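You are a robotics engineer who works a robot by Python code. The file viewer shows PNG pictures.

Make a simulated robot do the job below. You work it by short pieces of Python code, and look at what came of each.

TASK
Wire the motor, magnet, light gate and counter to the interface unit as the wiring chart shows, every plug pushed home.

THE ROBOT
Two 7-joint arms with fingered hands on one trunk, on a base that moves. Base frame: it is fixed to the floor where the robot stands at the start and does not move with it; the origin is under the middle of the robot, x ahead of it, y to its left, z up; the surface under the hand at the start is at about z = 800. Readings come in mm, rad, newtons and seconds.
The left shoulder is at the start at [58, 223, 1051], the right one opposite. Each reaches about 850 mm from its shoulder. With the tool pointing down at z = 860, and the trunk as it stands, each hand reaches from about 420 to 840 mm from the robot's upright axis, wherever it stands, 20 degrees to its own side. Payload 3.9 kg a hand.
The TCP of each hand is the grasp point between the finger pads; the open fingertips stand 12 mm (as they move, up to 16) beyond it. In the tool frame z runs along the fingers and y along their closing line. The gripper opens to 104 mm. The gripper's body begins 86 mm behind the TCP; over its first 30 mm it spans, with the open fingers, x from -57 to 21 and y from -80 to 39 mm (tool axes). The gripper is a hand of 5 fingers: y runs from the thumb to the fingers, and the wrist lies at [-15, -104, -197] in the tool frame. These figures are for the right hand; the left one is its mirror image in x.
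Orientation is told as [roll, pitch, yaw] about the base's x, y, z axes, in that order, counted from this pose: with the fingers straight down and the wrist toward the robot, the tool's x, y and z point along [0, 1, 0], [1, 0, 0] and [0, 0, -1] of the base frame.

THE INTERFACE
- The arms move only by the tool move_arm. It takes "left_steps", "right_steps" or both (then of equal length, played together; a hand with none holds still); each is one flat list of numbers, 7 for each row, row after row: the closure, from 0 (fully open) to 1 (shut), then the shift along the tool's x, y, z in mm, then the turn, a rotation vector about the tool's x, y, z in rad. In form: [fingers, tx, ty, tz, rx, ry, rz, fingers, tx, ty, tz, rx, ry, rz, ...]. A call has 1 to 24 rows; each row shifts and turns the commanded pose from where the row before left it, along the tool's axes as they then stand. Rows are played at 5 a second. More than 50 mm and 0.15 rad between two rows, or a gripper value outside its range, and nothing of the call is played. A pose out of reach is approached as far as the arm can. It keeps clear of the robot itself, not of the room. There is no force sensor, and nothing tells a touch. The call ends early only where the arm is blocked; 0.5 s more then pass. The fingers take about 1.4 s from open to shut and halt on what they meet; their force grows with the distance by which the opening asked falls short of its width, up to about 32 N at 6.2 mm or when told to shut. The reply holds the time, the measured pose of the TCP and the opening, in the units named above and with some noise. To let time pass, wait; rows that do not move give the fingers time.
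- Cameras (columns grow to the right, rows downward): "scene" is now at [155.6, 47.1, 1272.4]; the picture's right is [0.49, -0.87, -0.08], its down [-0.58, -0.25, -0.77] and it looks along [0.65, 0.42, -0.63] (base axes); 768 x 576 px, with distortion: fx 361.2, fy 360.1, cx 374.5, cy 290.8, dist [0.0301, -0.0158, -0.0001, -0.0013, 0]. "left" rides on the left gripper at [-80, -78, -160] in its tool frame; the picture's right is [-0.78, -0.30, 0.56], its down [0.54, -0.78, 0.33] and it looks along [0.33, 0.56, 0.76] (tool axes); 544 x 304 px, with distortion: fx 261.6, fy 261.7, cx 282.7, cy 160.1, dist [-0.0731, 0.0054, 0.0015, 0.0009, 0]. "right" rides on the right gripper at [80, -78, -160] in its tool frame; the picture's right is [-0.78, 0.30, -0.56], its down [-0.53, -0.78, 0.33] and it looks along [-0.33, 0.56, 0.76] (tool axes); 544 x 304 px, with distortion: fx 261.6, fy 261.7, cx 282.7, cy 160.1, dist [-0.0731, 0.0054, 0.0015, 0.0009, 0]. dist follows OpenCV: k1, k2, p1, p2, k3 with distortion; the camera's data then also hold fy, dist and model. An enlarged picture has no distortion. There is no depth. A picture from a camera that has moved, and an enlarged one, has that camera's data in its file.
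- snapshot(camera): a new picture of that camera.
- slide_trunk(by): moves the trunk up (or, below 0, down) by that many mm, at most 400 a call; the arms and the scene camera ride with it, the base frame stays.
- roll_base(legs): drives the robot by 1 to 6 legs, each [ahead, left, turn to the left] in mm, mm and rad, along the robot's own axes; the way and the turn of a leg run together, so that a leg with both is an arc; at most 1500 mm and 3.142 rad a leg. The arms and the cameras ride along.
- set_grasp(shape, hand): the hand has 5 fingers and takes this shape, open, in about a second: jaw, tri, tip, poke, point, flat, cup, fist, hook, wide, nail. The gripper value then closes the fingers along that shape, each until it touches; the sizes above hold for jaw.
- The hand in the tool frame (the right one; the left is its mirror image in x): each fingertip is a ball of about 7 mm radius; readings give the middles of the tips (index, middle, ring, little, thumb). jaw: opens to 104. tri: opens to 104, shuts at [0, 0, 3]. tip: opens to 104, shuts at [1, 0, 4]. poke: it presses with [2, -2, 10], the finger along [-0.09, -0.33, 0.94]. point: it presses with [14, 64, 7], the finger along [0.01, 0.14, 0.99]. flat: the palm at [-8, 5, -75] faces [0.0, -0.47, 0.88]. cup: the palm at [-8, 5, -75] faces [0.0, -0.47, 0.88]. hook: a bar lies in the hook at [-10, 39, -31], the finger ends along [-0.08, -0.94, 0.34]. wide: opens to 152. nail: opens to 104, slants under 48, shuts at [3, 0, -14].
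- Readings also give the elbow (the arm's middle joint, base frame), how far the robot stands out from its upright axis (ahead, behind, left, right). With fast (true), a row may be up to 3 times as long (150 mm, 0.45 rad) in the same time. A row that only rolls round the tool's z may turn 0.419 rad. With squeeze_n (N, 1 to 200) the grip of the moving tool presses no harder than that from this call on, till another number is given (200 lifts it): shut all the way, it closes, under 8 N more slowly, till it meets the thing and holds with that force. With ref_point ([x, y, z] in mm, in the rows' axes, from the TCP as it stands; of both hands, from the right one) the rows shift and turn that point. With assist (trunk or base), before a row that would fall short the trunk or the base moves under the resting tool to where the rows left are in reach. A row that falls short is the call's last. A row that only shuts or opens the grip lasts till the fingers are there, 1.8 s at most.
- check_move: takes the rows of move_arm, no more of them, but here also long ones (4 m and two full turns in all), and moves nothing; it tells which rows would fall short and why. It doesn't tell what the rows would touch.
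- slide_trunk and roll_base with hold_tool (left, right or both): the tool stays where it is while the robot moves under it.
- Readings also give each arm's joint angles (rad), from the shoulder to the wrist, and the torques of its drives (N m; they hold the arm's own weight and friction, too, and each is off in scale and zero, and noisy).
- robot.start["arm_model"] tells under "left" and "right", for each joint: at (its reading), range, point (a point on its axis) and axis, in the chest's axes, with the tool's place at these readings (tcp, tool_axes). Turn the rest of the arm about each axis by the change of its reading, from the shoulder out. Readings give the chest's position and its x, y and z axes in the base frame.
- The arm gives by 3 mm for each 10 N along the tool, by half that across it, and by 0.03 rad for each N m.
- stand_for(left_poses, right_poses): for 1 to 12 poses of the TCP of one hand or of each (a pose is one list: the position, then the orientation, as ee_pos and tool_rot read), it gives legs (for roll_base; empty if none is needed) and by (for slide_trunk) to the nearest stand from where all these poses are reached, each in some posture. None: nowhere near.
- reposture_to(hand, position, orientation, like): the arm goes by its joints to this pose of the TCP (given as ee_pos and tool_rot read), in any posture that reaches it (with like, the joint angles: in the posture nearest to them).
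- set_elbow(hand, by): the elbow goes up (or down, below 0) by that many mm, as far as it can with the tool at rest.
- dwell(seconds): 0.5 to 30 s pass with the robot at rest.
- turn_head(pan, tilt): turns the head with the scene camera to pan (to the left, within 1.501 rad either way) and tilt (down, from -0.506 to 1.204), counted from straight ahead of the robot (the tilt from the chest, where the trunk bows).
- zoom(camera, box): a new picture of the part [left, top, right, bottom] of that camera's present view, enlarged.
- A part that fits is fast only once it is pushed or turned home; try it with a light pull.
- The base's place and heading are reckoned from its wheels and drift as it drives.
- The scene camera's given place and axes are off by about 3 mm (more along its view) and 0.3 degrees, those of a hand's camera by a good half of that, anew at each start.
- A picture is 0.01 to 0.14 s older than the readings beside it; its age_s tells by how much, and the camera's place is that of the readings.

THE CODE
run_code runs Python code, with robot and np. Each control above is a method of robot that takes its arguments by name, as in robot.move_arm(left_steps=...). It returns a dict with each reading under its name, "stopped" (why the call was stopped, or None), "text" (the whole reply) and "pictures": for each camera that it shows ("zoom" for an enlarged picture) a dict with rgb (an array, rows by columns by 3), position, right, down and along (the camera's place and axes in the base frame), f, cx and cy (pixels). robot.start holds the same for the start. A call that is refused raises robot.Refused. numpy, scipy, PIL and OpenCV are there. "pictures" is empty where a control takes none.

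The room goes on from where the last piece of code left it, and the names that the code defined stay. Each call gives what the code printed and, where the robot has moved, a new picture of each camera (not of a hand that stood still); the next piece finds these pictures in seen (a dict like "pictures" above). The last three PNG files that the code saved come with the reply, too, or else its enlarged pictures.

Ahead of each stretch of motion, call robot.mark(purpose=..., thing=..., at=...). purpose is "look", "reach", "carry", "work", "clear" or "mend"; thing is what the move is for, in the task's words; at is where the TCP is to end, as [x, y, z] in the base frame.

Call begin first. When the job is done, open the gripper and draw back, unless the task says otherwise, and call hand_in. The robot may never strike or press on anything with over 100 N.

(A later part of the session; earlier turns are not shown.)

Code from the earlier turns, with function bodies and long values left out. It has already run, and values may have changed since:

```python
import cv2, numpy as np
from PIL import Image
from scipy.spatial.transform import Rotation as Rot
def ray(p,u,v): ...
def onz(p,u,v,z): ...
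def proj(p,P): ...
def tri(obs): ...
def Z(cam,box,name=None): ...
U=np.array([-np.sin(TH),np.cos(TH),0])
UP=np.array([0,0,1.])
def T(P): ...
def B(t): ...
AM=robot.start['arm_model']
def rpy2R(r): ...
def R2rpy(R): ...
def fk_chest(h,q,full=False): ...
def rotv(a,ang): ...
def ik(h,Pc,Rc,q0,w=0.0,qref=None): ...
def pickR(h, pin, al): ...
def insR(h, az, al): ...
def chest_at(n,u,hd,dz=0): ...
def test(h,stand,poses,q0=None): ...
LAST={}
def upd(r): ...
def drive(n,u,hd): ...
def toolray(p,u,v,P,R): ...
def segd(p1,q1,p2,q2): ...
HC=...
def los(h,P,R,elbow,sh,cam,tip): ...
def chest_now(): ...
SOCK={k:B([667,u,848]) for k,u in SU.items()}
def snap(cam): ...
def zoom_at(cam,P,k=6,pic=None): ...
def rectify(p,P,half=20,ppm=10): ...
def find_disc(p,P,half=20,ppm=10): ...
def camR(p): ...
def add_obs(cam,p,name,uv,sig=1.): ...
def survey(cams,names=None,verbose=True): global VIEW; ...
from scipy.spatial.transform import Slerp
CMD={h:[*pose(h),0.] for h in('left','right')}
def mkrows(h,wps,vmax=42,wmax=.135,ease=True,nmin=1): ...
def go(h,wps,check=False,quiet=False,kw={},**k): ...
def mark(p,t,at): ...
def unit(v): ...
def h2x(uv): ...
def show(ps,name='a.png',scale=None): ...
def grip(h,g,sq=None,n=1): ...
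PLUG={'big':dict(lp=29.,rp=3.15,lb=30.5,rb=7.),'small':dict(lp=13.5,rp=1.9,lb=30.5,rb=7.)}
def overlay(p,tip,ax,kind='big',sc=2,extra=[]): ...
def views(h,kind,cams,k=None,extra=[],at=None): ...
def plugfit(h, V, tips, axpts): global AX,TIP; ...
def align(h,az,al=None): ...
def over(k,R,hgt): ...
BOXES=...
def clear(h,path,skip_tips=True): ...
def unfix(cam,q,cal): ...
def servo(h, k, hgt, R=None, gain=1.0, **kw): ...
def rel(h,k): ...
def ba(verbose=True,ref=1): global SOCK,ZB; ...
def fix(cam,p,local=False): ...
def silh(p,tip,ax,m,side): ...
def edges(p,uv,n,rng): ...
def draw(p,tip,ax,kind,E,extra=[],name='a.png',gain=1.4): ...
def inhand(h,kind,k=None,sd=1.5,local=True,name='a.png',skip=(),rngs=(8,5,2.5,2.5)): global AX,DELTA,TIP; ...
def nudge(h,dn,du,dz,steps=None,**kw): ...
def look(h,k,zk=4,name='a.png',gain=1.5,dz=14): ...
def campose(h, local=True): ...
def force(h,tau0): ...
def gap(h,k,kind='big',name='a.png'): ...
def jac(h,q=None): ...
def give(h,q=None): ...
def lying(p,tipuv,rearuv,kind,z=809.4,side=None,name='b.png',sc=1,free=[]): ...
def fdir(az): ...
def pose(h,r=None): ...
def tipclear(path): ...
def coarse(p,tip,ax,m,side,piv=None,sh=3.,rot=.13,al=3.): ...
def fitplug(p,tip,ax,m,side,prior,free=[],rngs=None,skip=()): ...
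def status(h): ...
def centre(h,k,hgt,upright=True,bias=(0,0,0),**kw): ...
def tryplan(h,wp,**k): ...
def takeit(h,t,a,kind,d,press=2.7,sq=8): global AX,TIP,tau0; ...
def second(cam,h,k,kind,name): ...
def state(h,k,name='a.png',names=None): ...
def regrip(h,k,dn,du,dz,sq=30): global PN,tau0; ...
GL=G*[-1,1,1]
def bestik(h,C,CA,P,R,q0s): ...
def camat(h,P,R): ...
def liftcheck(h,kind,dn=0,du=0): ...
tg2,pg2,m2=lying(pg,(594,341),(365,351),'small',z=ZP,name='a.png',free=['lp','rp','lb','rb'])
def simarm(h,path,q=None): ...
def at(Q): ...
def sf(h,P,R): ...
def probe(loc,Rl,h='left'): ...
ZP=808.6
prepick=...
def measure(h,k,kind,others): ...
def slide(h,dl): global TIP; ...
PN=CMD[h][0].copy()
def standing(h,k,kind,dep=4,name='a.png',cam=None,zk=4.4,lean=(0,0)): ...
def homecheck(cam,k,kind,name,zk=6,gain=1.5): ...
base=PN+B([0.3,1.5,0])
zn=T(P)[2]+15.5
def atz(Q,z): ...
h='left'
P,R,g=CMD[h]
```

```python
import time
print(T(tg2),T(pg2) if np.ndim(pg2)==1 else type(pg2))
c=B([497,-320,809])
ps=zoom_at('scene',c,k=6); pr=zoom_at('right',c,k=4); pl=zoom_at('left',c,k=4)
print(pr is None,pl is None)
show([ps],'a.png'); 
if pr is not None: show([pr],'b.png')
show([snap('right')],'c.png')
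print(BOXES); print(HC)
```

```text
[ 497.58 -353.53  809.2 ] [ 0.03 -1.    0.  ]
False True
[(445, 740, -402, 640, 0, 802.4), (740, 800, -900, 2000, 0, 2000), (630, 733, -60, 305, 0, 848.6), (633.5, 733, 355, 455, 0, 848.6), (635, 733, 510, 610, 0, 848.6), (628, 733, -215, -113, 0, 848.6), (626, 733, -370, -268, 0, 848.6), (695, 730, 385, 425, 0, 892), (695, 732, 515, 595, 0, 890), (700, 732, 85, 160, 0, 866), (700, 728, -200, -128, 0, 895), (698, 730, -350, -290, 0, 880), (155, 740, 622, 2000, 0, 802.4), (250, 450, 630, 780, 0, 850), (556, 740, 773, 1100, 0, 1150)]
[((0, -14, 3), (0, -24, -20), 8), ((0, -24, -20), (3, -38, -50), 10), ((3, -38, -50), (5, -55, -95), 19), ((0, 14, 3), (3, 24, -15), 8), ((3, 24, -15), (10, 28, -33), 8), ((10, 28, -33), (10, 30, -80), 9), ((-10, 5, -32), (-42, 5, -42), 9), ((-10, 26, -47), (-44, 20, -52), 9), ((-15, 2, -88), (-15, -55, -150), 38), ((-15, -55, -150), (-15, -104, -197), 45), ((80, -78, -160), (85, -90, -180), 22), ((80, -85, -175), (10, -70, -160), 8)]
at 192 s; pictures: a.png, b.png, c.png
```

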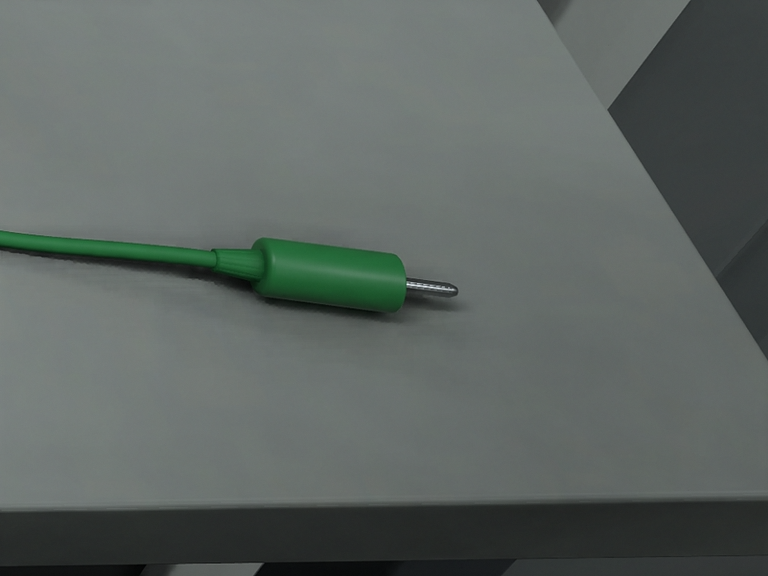

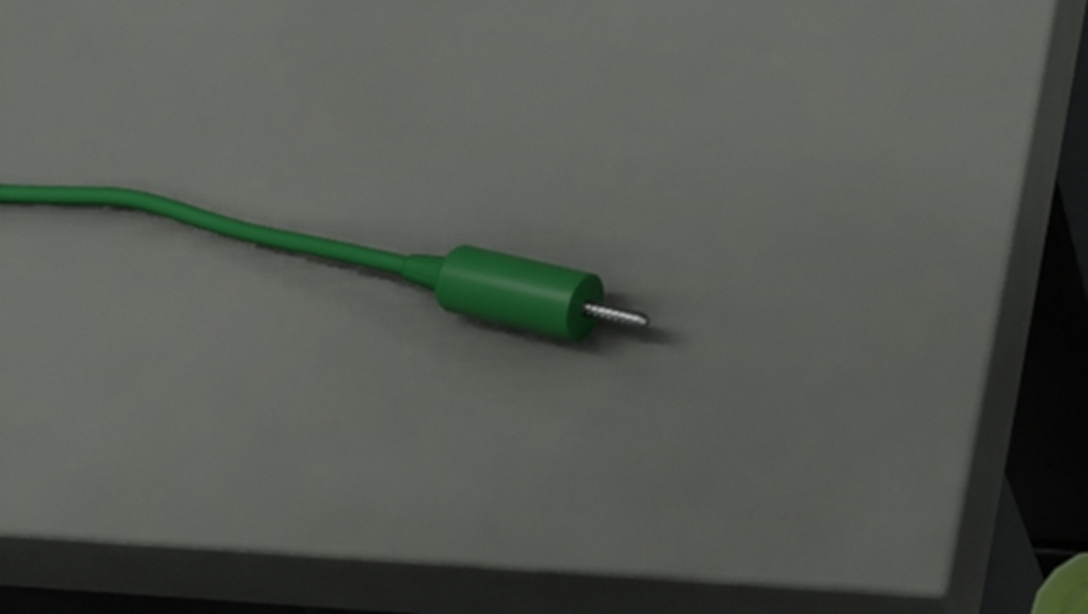

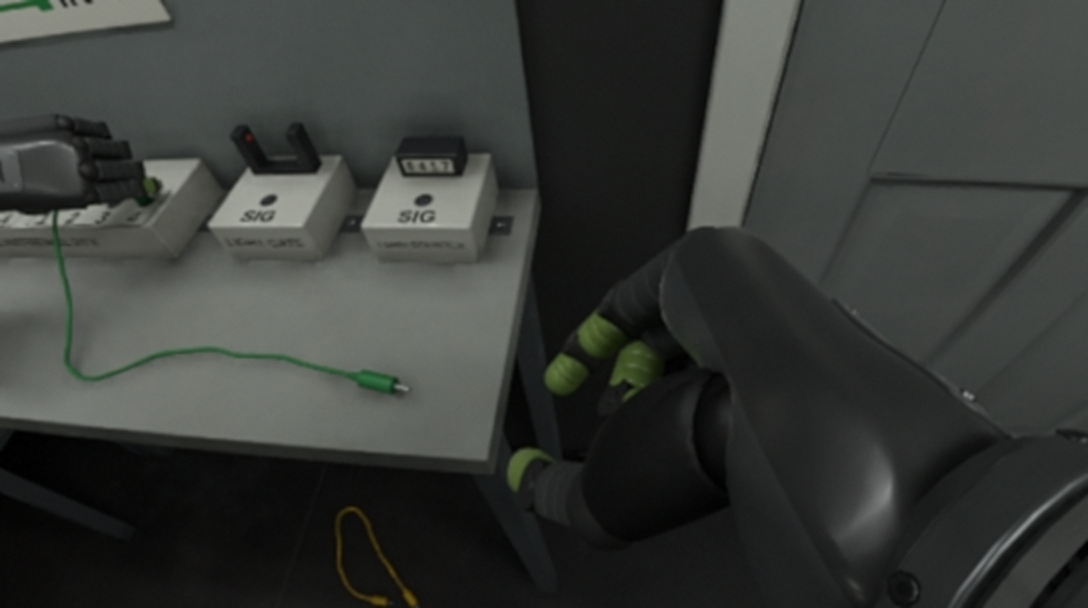

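```python
p1=fix('right',pr); t1,a1=lying(p1,(648/2,321/2),(440/2,278/2),'small',z=ZP,name='a.png')
p2=fix('scene',ps); t2,a2=lying(p2,(458,291),(255,266),'small',z=ZP,name='b.png')
h='left'; AL=np.radians(40)
Rp=pickR(h,unit(a1*[1,1,0]),AL); cen=t1-a1*32.5; tgt=cen-Rp@GL
P,R,g=CMD[h]
wp=[(P-fdir(.05)*30+UP*12,R,.77),(P-fdir(.05)*75+UP*35-U*25,R,.77),(tgt+UP*75+U*70,Rp,.77),(tgt+UP*8,Rp,.77)]
tryplan(h,wp)
C,CA=chest_now(); q=LAST[h+'_joint angles']
for nm,Pq,Rq in [('pick',tgt,Rp)]+[('CNT %.2f'%az,SOCK['CNT']+UP*33,insR(h,az,AL)) for az in (0.05,-.2,-.4,-.6,-.8)]+[('GATE %.2f'%az,SOCK['GATE']+UP*33,insR(h,az,AL)) for az in (0.05,-.2,-.4,-.6)]:
    qq,err,mg=ik(h,CA.T@(Pq-C),CA.T@Rq,q,w=.05); print(nm,qq.round(2),round(err,1),round(mg,2))
print(np.array(AM[h]['range']))
```

```text
tip [ 492.99 -339.21  808.6 ] dir [-0.21 -0.98 -0.  ] {0: (10, -0.25), 1: (10, -1.87), 2: (4, 0.07), 3: (3, -0.39), 4: (6, 0.41), 5: (4, 0.16)} 
tip [ 493.51 -337.1   808.6 ] dir [-0.19 -0.98  0.  ] {0: (16, -0.18), 1: (9, -0.41), 2: (4, 0.0), 3: (5, -0.24), 4: (7, -0.06), 5: (4, -0.2)} 
20 rows (41.2, 0, 3, (630, 733, -60, 305, 0, 848.6)) 
pick [ 1.33  0.15 -1.45  1.7   0.45 -1.09  1.94] 0.0 0.56
CNT 0.05 [ 1.82 -0.08 -1.84  1.17  0.76 -0.76  0.2 ] 0.0 0.32
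CNT -0.20 [ 1.91 -0.01 -1.98  1.2   0.95 -0.44  0.02] 0.0 0.39
CNT -0.40 [ 2.12 -0.12 -2.41  1.17  1.    0.03  0.27] 0.0 0.15
CNT -0.60 [ 2.08 -0.09 -2.43  1.07  0.63  0.29  0.51] 0.0 0.14
CNT -0.80 [ 1.99 -0.07 -2.37  0.9   0.4   0.56  0.55] 0.0 0.2
GATE 0.05 [ 1.91  0.39 -1.91  1.72  0.6  -0.79  0.34] 0.0 0.66
GATE -0.20 [ 1.98  0.45 -2.03  1.7   0.69 -0.44  0.17] 0.0 0.54
GATE -0.40 [ 2.12  0.42 -2.25  1.64  0.75 -0.09  0.13] 0.0 0.32
GATE -0.60 [ 2.17  0.37 -2.39  1.53  0.59  0.24  0.25] 0.0 0.18
[[-1.15  2.97]
 [-0.4   2.57]
 [-2.57  2.57]
 [ 0.03  2.51]
 [-2.86  2.86]
 [-2.01  2.01]
 [-3.    3.  ]]
at 192 s; pictures: scene, a.png, b.png
```

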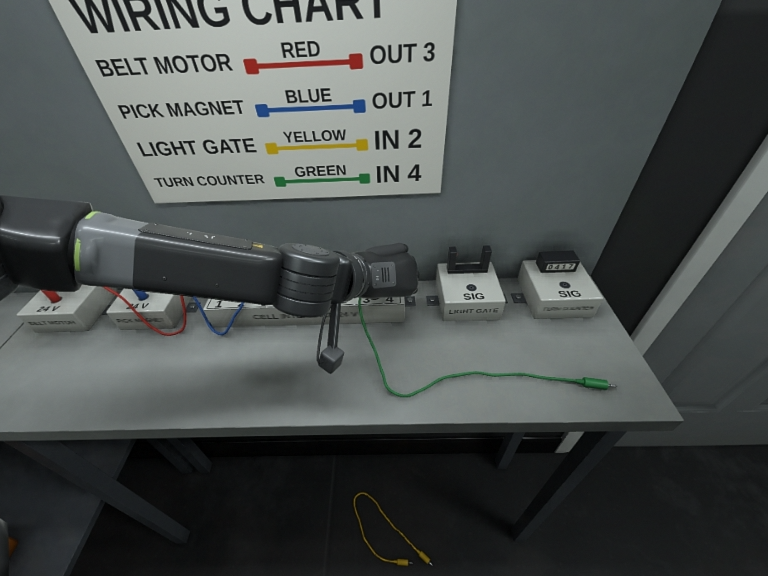

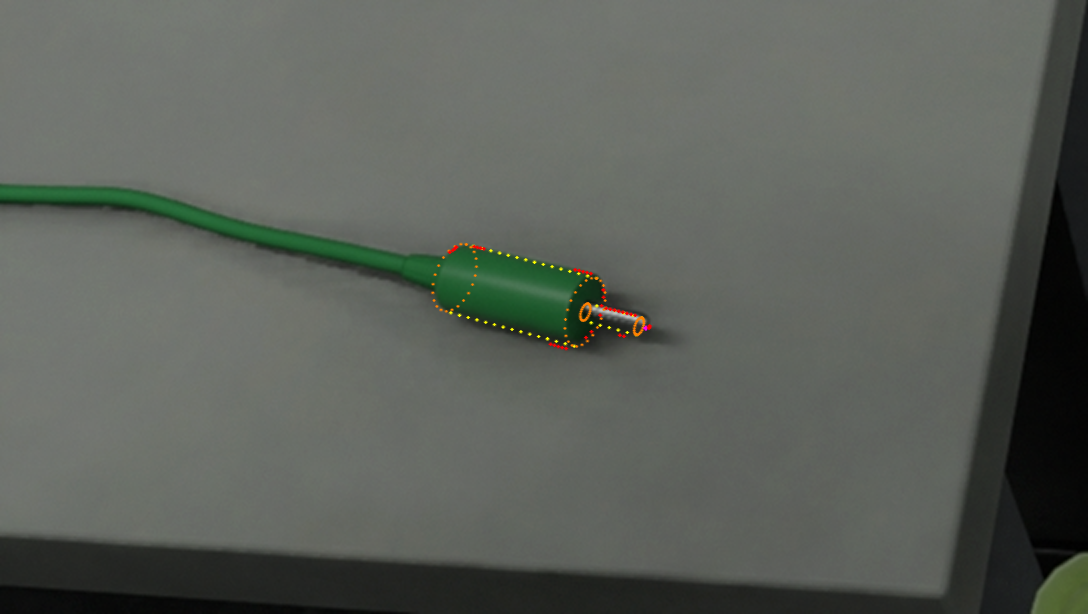

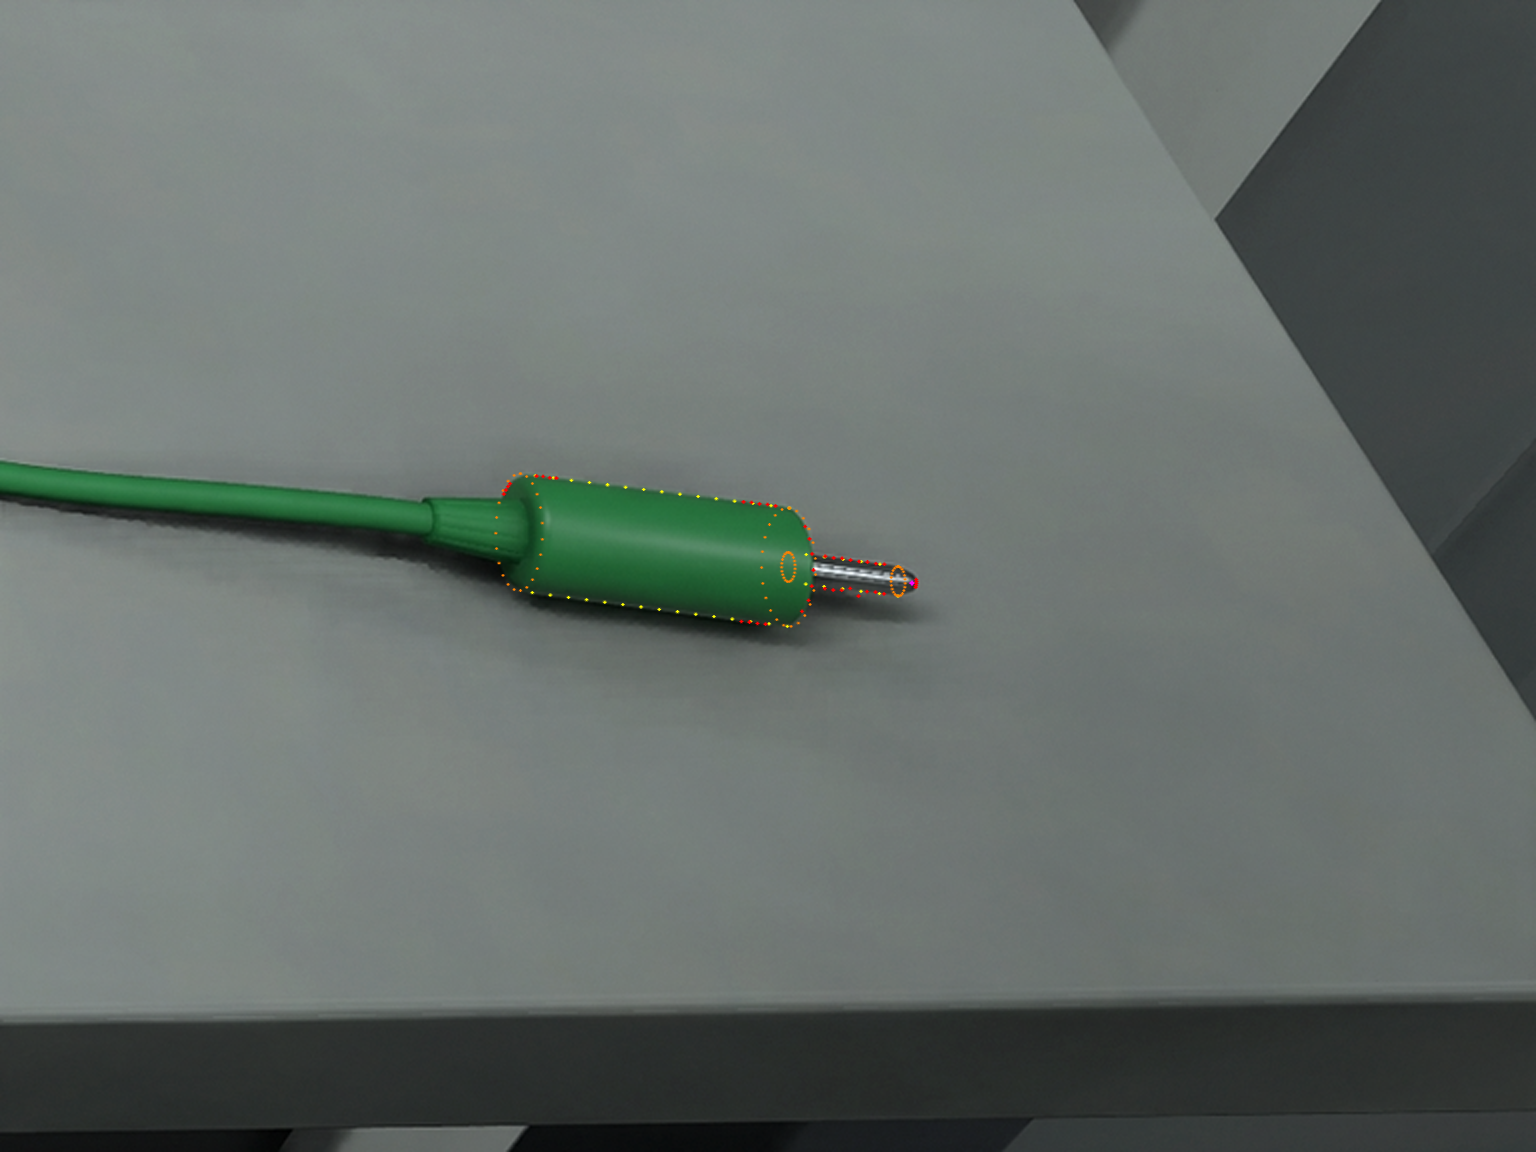

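```python
h='left'; P,R,g=CMD[h]
tg2,pg2=(t1+t2)/2,unit(a2*[1,1,0])
Rp=pickR(h,pg2,AL); cen=tg2-pg2*32.5; tgt=cen-Rp@GL
mark('clear','green plug in IN 4',P-fdir(.05)*85+UP*30)
go(h,[(P-fdir(.05)*30+UP*8,R,.77),(P-fdir(.05)*85+UP*30,R,.77)],vmax=30)
```

```text
left tcp [579.95 -29.19 897.77] off cmd [-0.57 -3.    1.05] rot off [-2.  2. -1.] w 24.5 q [ 2.13  0.79 -2.06  2.3   0.5  -0.89  0.48] elbow [ 451.  354. 1135.]
at 193 s; pictures: scene, left
```

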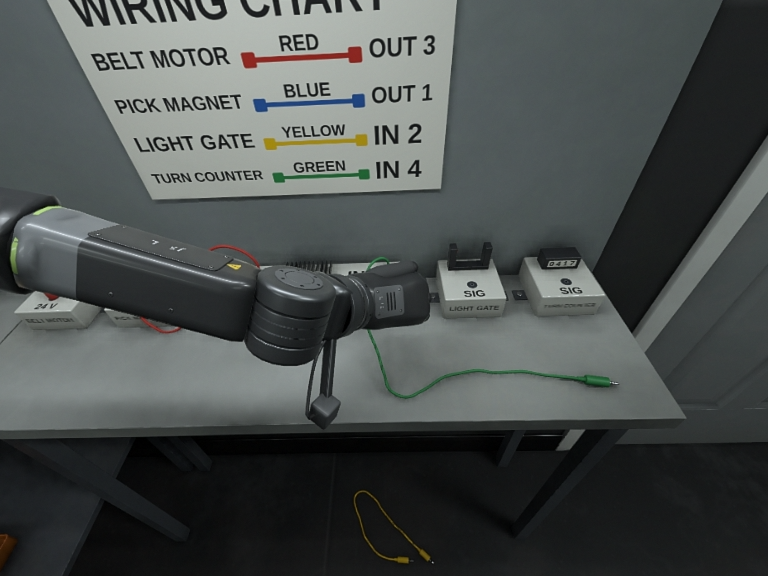

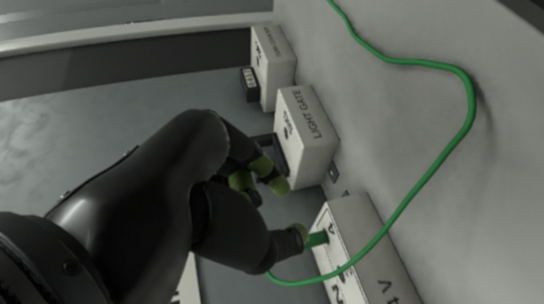

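```python
h='left'; P,R,g=CMD[h]
wp=[(P+B([-25,-60,25]),Slerp([0,1],Rot.from_matrix([R,Rp]))(.2).as_matrix(),.77),(tgt+UP*60+U*45,Rp,.77),(tgt+UP*8,Rp,.77)]
if tryplan(h,wp):
    mark('reach','second green plug',tgt)
    go(h,wp)
    tg2,pg2,d=prepick(h,tg2,pg2,'small',back=33.5)
```

```text
18 rows (54.0, 14, 3, (445, 740, -402, 640, 0, 802.4)) 
left tcp [ 504.22 -307.54  821.47] off cmd [ 3.33 -3.72  2.79] rot off [-6.  1.  6.] w 24.5 q [ 1.49  0.15 -1.58  1.71  0.51 -1.07  2.11] elbow [482. 148. 971.]
plug tip [ 494.08 -337.72  808.6 ] dir [-0.19 -0.98  0.  ] {0: (9, -0.06), 1: (10, -0.01), 2: (4, 0.04), 3: (5, -0.44), 4: (7, 0.3), 5: (4, 0.11)}
grasp point - pinch [ -2.41   5.17 -10.88]
at 197 s; pictures: scene, left, a.png
```

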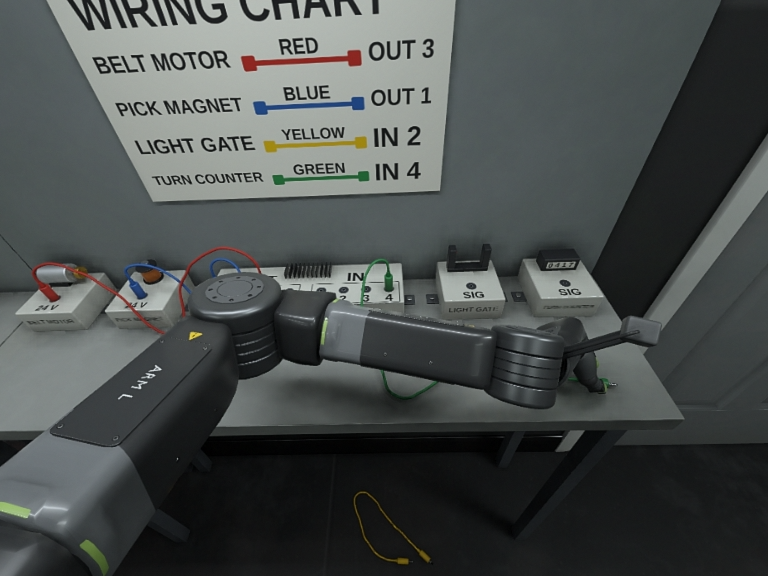

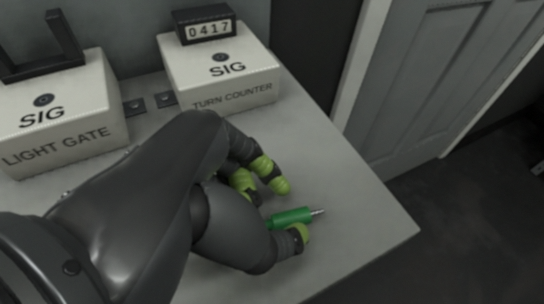

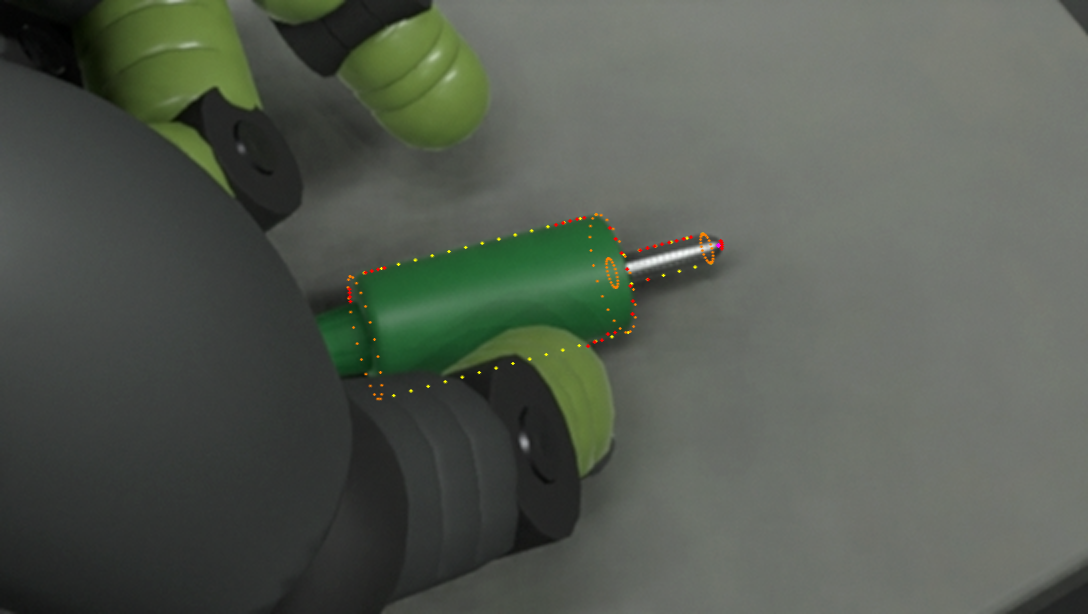

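```python
takeit('left',tg2,pg2,'small',d,press=1.8,sq=6)
```

```text
pinch [ 498.5  -303.26  809.62] F [-0.09  0.91 -2.39]
left tcp [ 499.98 -300.89  811.91] off cmd [ 1.26 -1.72  5.91] rot off [-6.  1.  7.] w 10.3 q [ 1.46  0.16 -1.59  1.73  0.48 -1.07  2.12] elbow [485. 155. 966.]
[[-1.0, 12.9, 3.6], [9.7, -4.5, -47.1], [25.1, -6.8, -54.6], [37.0, -8.4, -62.4], [-0.9, -14.2, 3.9]]
TIP [-25.56  -1.38  26.15] slant 40.0 side -0.8 tip to pinch 33.3 axis off pinch [ 0.88 -0.25  1.04] {0: (16, 0.01), 1: (10, -0.05), 2: (4, -0.34), 3: (5, -0.13), 4: (7, 0.08), 5: (4, 0.02)}
at 199 s; pictures: scene, left, b.png
```

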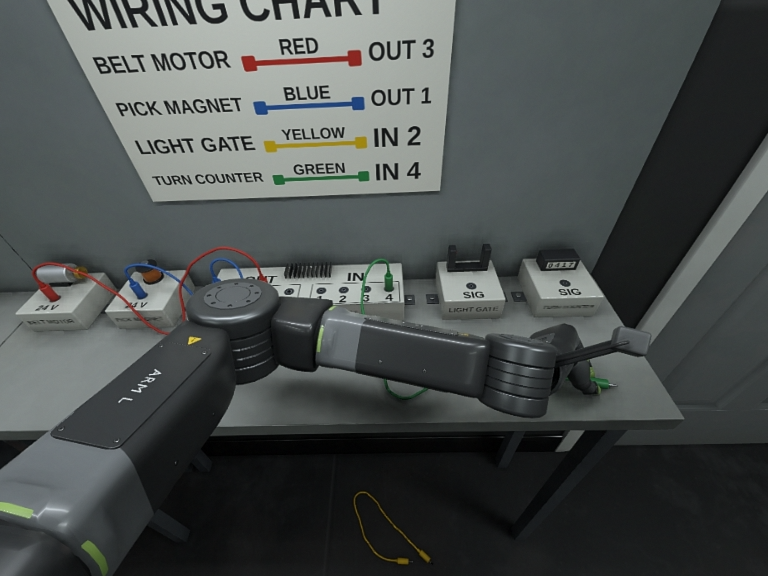

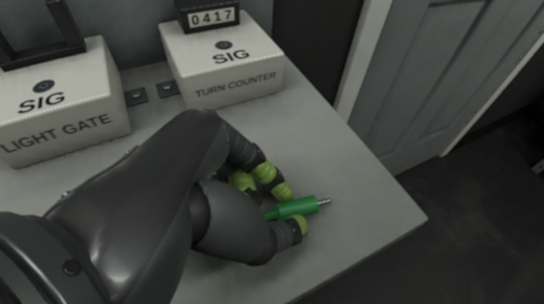

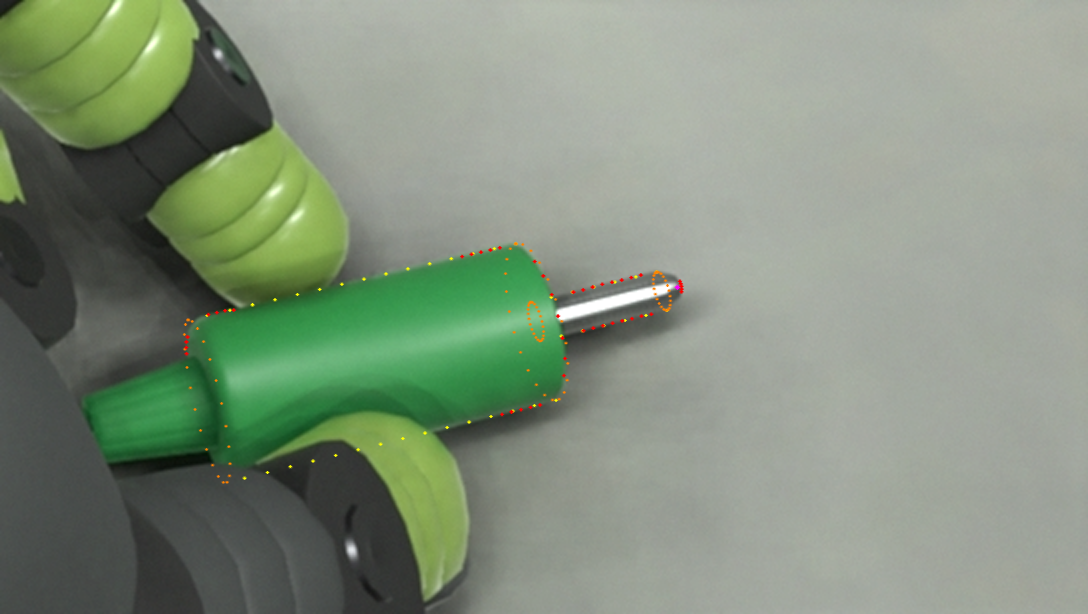

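```python
h='left'; P,R,g=CMD[h]; Pm,Rm=pose(h); k='CNT'
Ri=align(h,-.3); Pi=over(k,Ri,10)-B([2,-3,2])
S=Slerp([0,1],Rot.from_matrix([R,Ri]))
wp=[(P+UP*12,R,1),(P+B([20,5,65]),S(.3).as_matrix(),1),(Pi+B([-55,5,22]),S(.85).as_matrix(),1),(Pi,Ri,1)]
rows,path=mkrows(h,wp); print(tipclear(path[3:-1]))
if tryplan(h,wp):
    mark('carry','green plug to the turn counter',Pi)
    go(h,[(P+UP*5,R,1)],quiet=True,nmin=1) if False else None
    go(h,wp,kw=dict(squeeze_n=5))
    measure(h,k,'small',['right'])
```

```text
(12.4, 13, (626, 733, -370, -268, 0, 848.6))
18 rows (24.8, 0, 0, (445, 740, -402, 640, 0, 802.4)) 
left tcp [ 659.97 -317.84  894.26] off cmd [ 1.59 -3.7   2.12] rot off [-2.  2.  1.] w 9.0 q [ 2.07 -0.04 -2.2   1.24  1.06 -0.21  0.1 ] elbow [ 464.   93. 1151.]
(52, 'left') 1 off [ 0.33  0.54 -0.14 -0.9   0.63  0.11] maxres 0.01
(52, 'right') 2 off [ 0.17  0.08 -0.12 -0.14 -0.17  0.72] maxres 0.05
TIP [-24.76  -0.14  27.58] slant 40.3 side 1.5 tip to pinch 34.2 axis off pinch [ 2.24 -0.4   2.66] {0: (16, -0.18), 1: (10, 0.19), 2: (4, -0.11), 3: (5, -0.02), 4: (7, 0.03), 5: (4, -0.01)}
tip-socket (local) [ 1.23 -1.7   9.51] lean [-0.49 -2.43] delta [ 0.47  0.69 -0.26]
at 203 s; pictures: scene, left, a.png, b.png
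```

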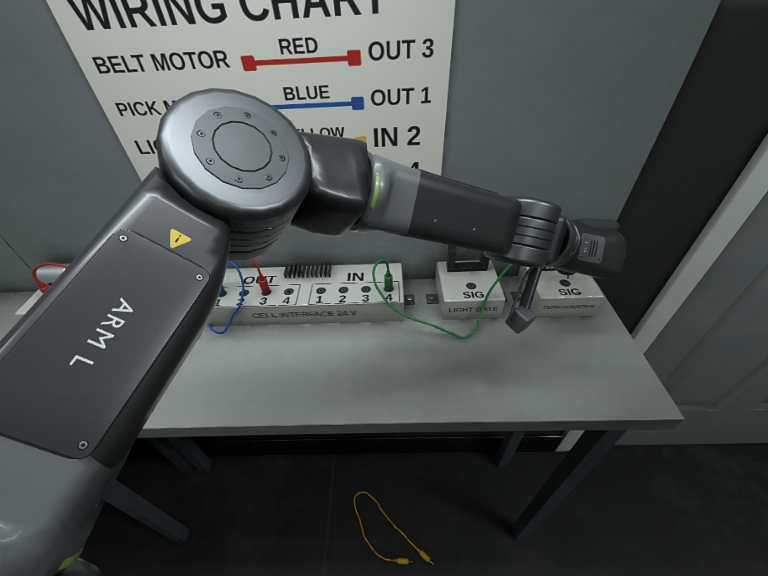

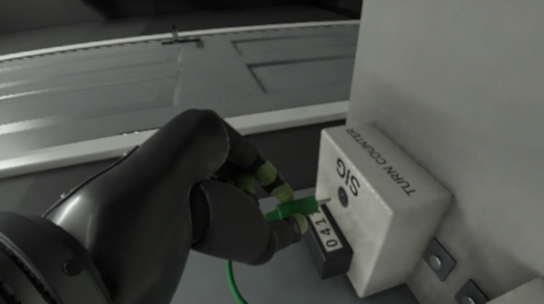

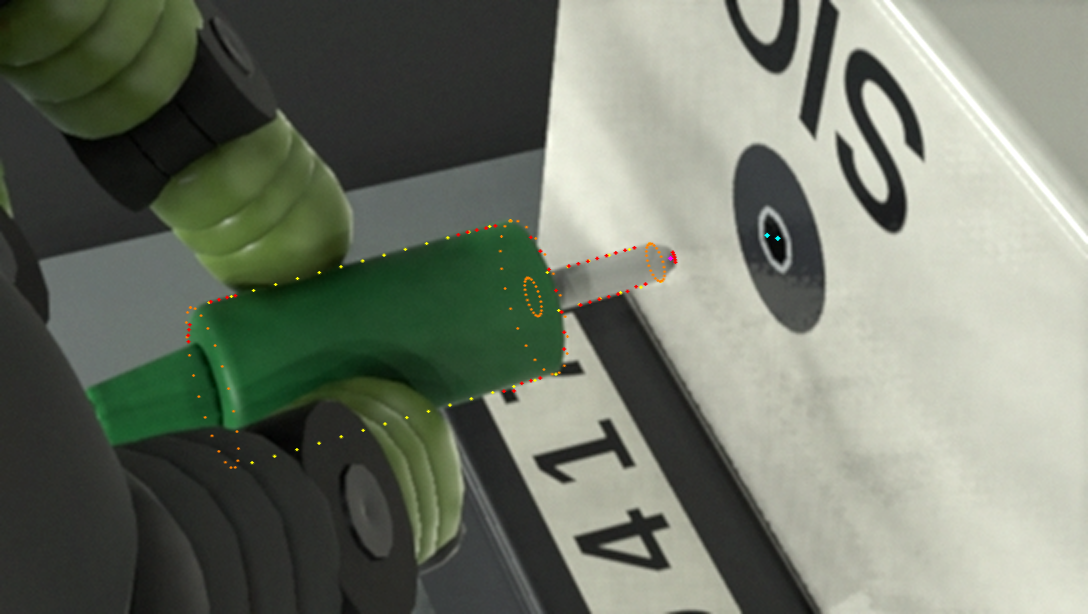

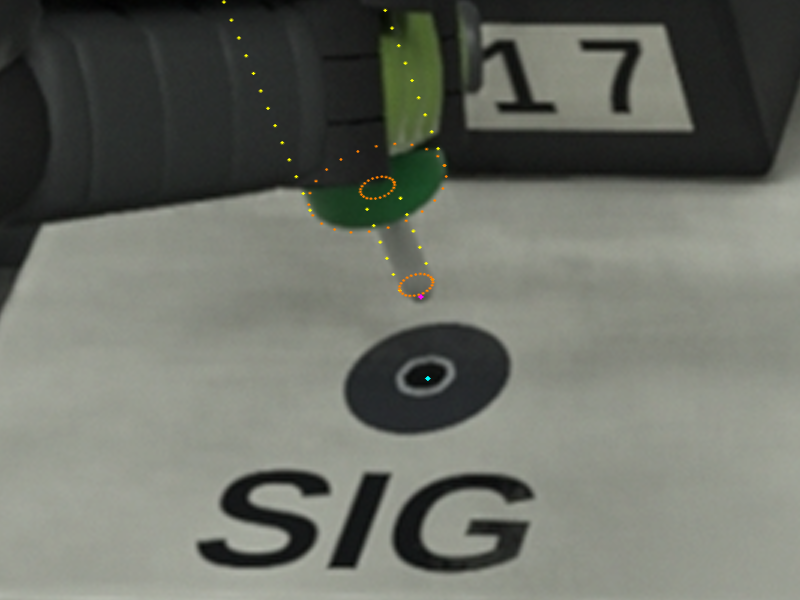

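```python
centre('left','CNT',1.8,bias=(-.2,0,0),vmax=5,wmax=.03)
measure('left','CNT','small',['right'])
```

```text
left tcp [ 659.6  -315.64  886.38] off cmd [ 2.97 -1.64  1.94] rot off [-2. -2.  3.] w 9.0 q [ 2.06 -0.04 -2.19  1.23  1.13 -0.25 -0.  ] elbow [ 465.   92. 1145.]
(53, 'left') 1 off [ 0.51 -0.   -0.08 -0.02  0.86 -0.11] maxres 0.01
(53, 'right') 2 off [ 0.26  0.14 -0.2  -0.29 -0.25  0.78] maxres 0.09
TIP [-24.59   0.28  27.88] slant 40.5 side 2.0 tip to pinch 34.3 axis off pinch [ 2.4  -0.3   2.82] {0: (16, 0.31), 1: (10, -0.01), 2: (4, -0.04), 3: (5, 0.3), 4: (7, 0.1), 5: (4, -0.04)}
tip-socket (local) [1.   1.13 1.14] lean [ 0.23 -0.61] delta [-0.05  0.31 -0.62]
at 204 s; pictures: scene, left, a.png, b.png
```

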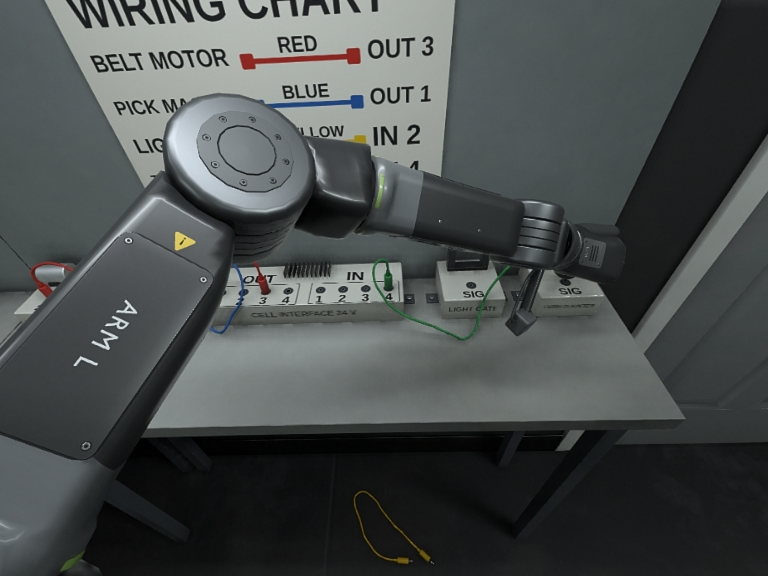

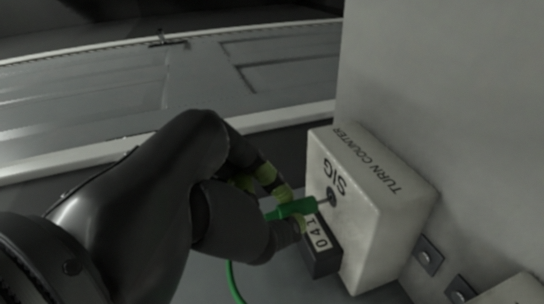

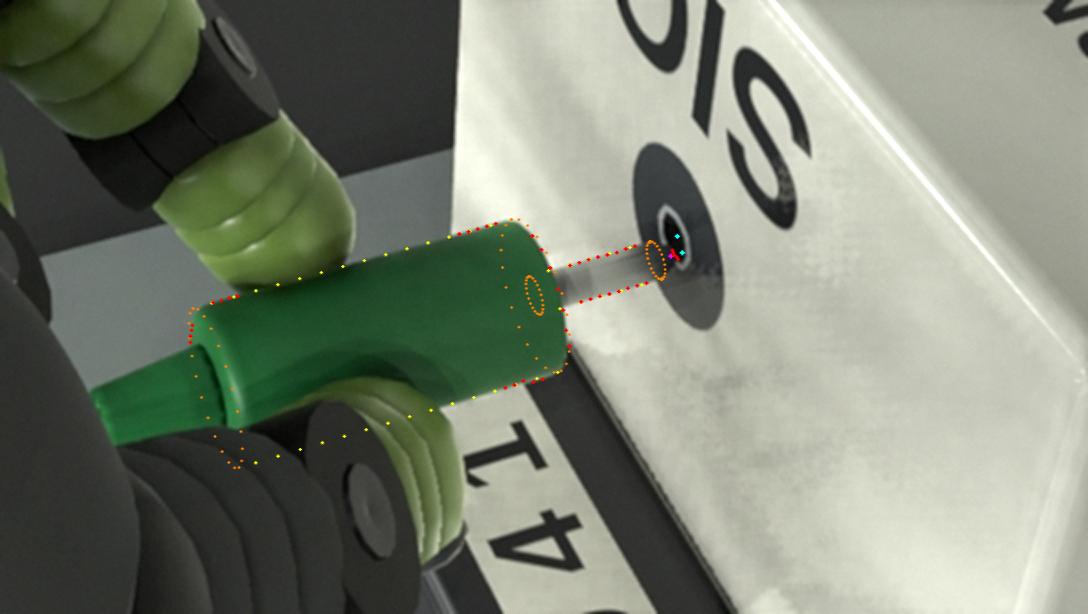

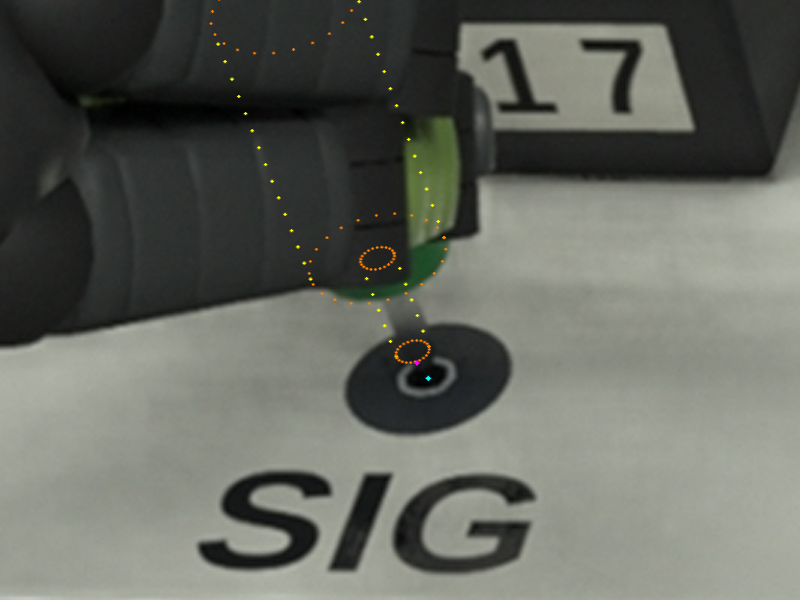

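```python
h='left'; P,R,g=CMD[h]
mark('work','green plug into the turn counter',P+B([-1,-1,-6]))
tau0=np.array(LAST['left_joint torques'])
go(h,[(P+B([-1.1,-1.1,-.3]),R,g),(P+B([-1.2,-1.1,-3]),R,g),(P+B([-1.4,-.7,-8.5]),R,g)],vmax=2.2,ease=False)
p=state(h,'CNT')
t,a=standing(h,'CNT','small',dep=3.5,name='a.png')
show([zoom_at('right',SOCK['CNT']+UP*10,k=6)],'b.png')
```

```text
left tcp [ 655.11 -315.63  879.55] off cmd [-0.12 -0.93  3.61] rot off [-2. -5.  0.] w 9.0 q [ 1.98 -0.01 -2.07  1.24  1.09 -0.33 -0.08] elbow [ 473.  101. 1123.]
(53, 'right') 2 off [ 0.25  0.13 -0.19 -0.27 -0.25  0.77] maxres 0.08
(54, 'left') 1 off [-0.11 -0.5   0.09  0.85 -0.23 -0.09] maxres 0.01
pinch rel socket [-6.9   1.56 29.2 ] along fingers -7.1 tips [-0.9 11.3  3.2] [  0.  -13.3   3.5] F [-1.16  0.89 -1.66]
left tip-socket [-0.11  0.18 -2.81] lean of top [-5.21 -0.16] pinch off axis [-3.83  1.47 -0.35] pinch above barrel front 19.1 {0: (13, 0.28), 1: (10, -0.77), 2: (4, -0.19), 3: (5, -0.18), 4: (7, -0.06), 5: (4, -0.66)}
at 206 s; pictures: scene, left, a.png, b.png
```

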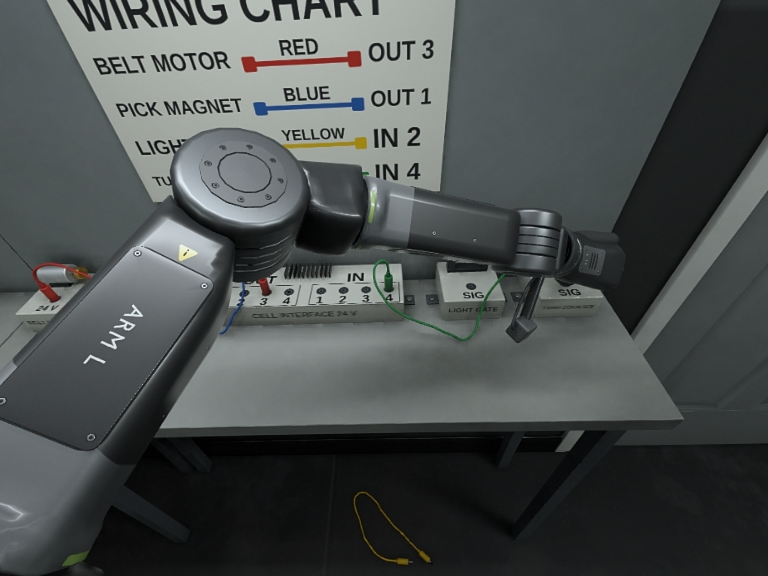

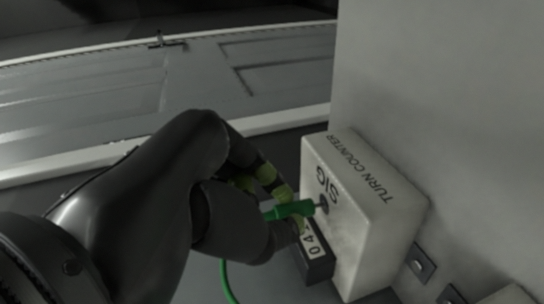

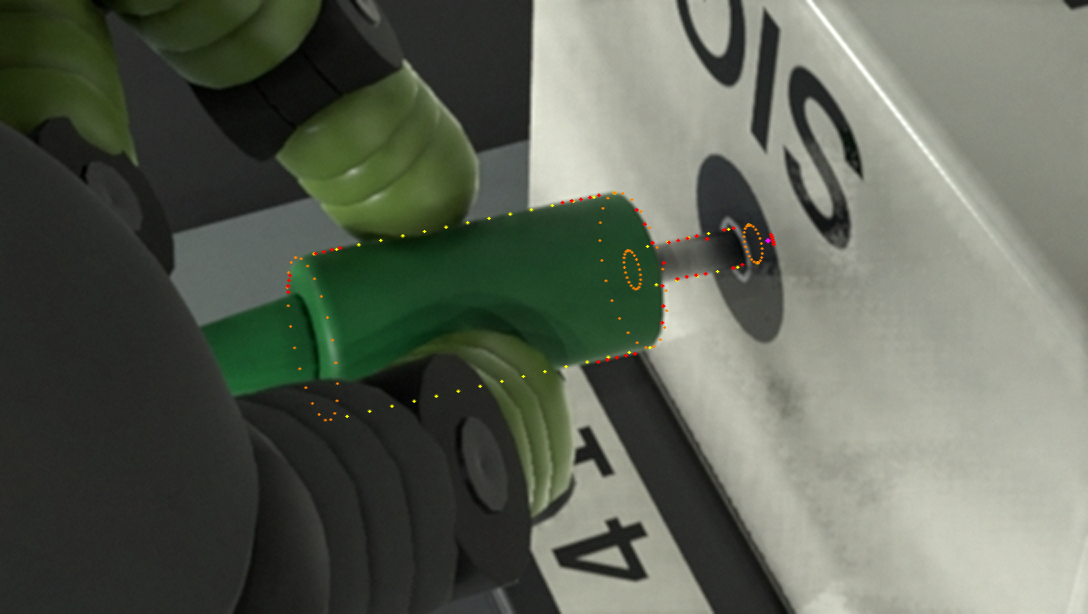

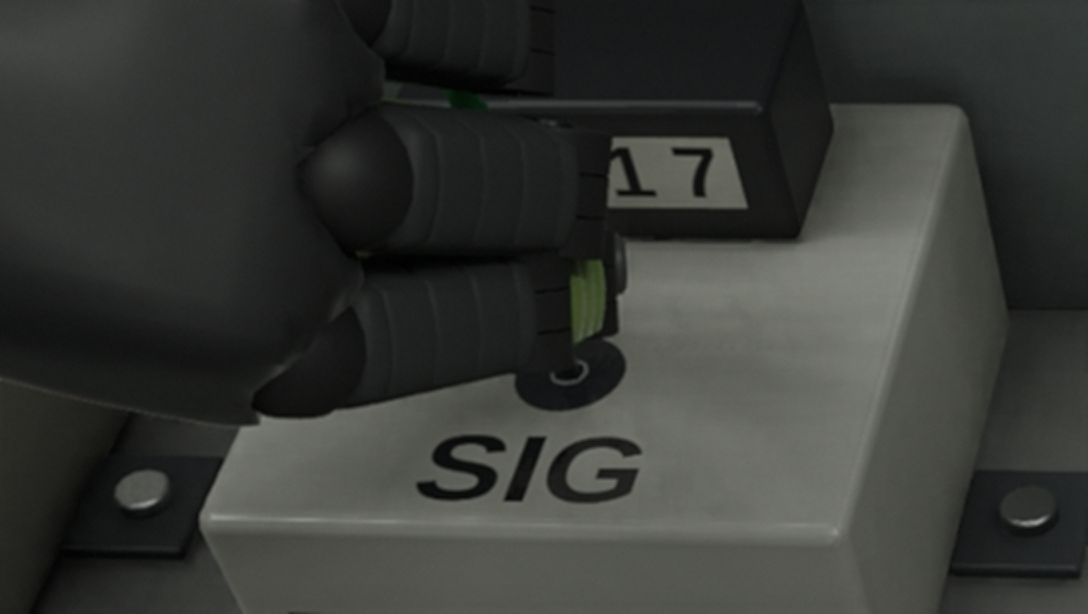

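```python
h='left'; P,R,g=CMD[h]
go(h,[(P+B([2.2,0,-1.5]),R,1.)],nmin=1,quiet=True)
P0=CMD[h][0]; dn,du,dz=4.0,-.5,7.0
go(h,[(P0+B([dn*.15,du*.3,dz*.3]),R,.86),(P0+B([dn*.6,du*.7,dz*.6]),R,.84),(P0+B([dn,du,dz]),R,.84)],nmin=3,vmax=6,ease=False)
tau0=np.array(LAST[h+'_joint torques'])
p=state(h,'CNT')
t,a=standing(h,'CNT','small',dep=3.,name='a.png')
```

```text
left tcp [ 663.37 -317.91  884.29] off cmd [ 1.94 -2.71  2.85] rot off [-2. -3.  2.] w 14.1 q [ 1.96 -0.01 -2.04  1.2   1.16 -0.34 -0.19] elbow [ 476.  100. 1119.]
(54, 'left') 1 off [-0.16 -0.48  0.09  0.83 -0.31 -0.07] maxres 0.01
(55, 'left') 1 off [ 0.73 -0.22 -0.07  0.36  1.08 -0.2 ] maxres 0.01
pinch rel socket [ 1.17 -0.32 32.76] along fingers 1.2 tips [-0.5 14.6  4.3] [ -1.1 -15.7   2.3] F [0. 0. 0.]
left tip-socket [ 0.5  -0.25 -3.53] lean of top [0.39 3.88] pinch off axis [ 0.43 -2.53  0.17] pinch above barrel front 22.8 {0: (14, 0.22), 1: (10, -0.32), 2: (4, 0.05), 3: (5, 0.29), 4: (7, 0.33), 5: (4, 1.1)}
at 208 s; pictures: scene, left, a.png
```

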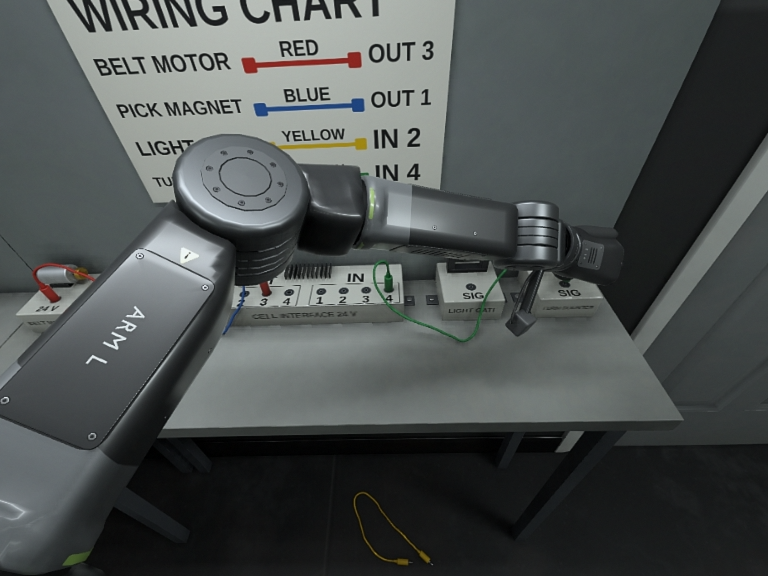

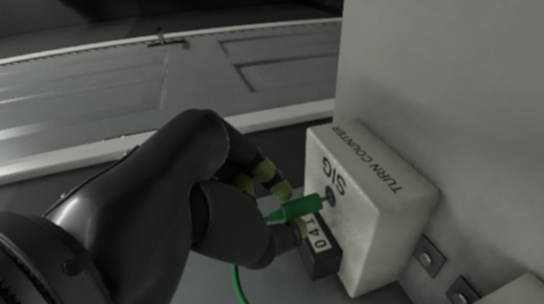

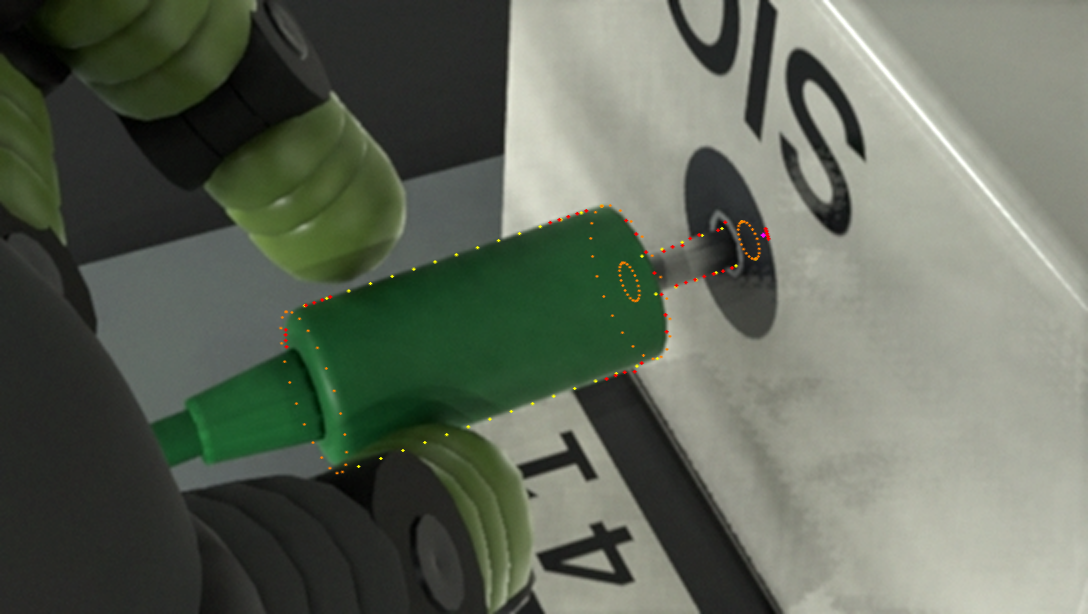

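```python
h='left'
grip(h,1.,30); status(h); tau0=np.array(LAST[h+'_joint torques']); PN=CMD[h][0].copy()
p=state(h,'CNT'); print(give(h))
t,a=standing(h,'CNT','small',dep=3.2)
```

```text
left tcp [ 663.05 -318.36  884.43] off cmd [ 1.62 -3.17  2.99] rot off [-4. -3.  1.] w 5.3 q [ 1.96 -0.01 -2.04  1.2   1.16 -0.34 -0.18] elbow [ 476.  100. 1119.]
(55, 'left') 1 off [ 0.68 -0.2  -0.07  0.34  1.03 -0.19] maxres 0.01
(56, 'left') 1 off [ 0.61 -0.17 -0.07  0.29  0.96 -0.18] maxres 0.01
pinch rel socket [ 0.98 -1.36 32.07] along fingers 1.3 tips [-1.4 11.3  4.6] [ -1.3 -11.3   3.6] F [0. 0. 0.]
[ 0.05 -0.22  0.57]
left tip-socket [ 0.16 -0.05 -3.35] lean of top [ 0.16 -0.14] pinch off axis [ 0.71 -1.22 -0.01] pinch above barrel front 22.0 {0: (14, 0.26), 1: (10, -0.31), 2: (4, 0.09), 3: (5, 0.32), 4: (7, 0.27), 5: (4, 0.95)}
at 209 s; pictures: scene, left, a.png
```

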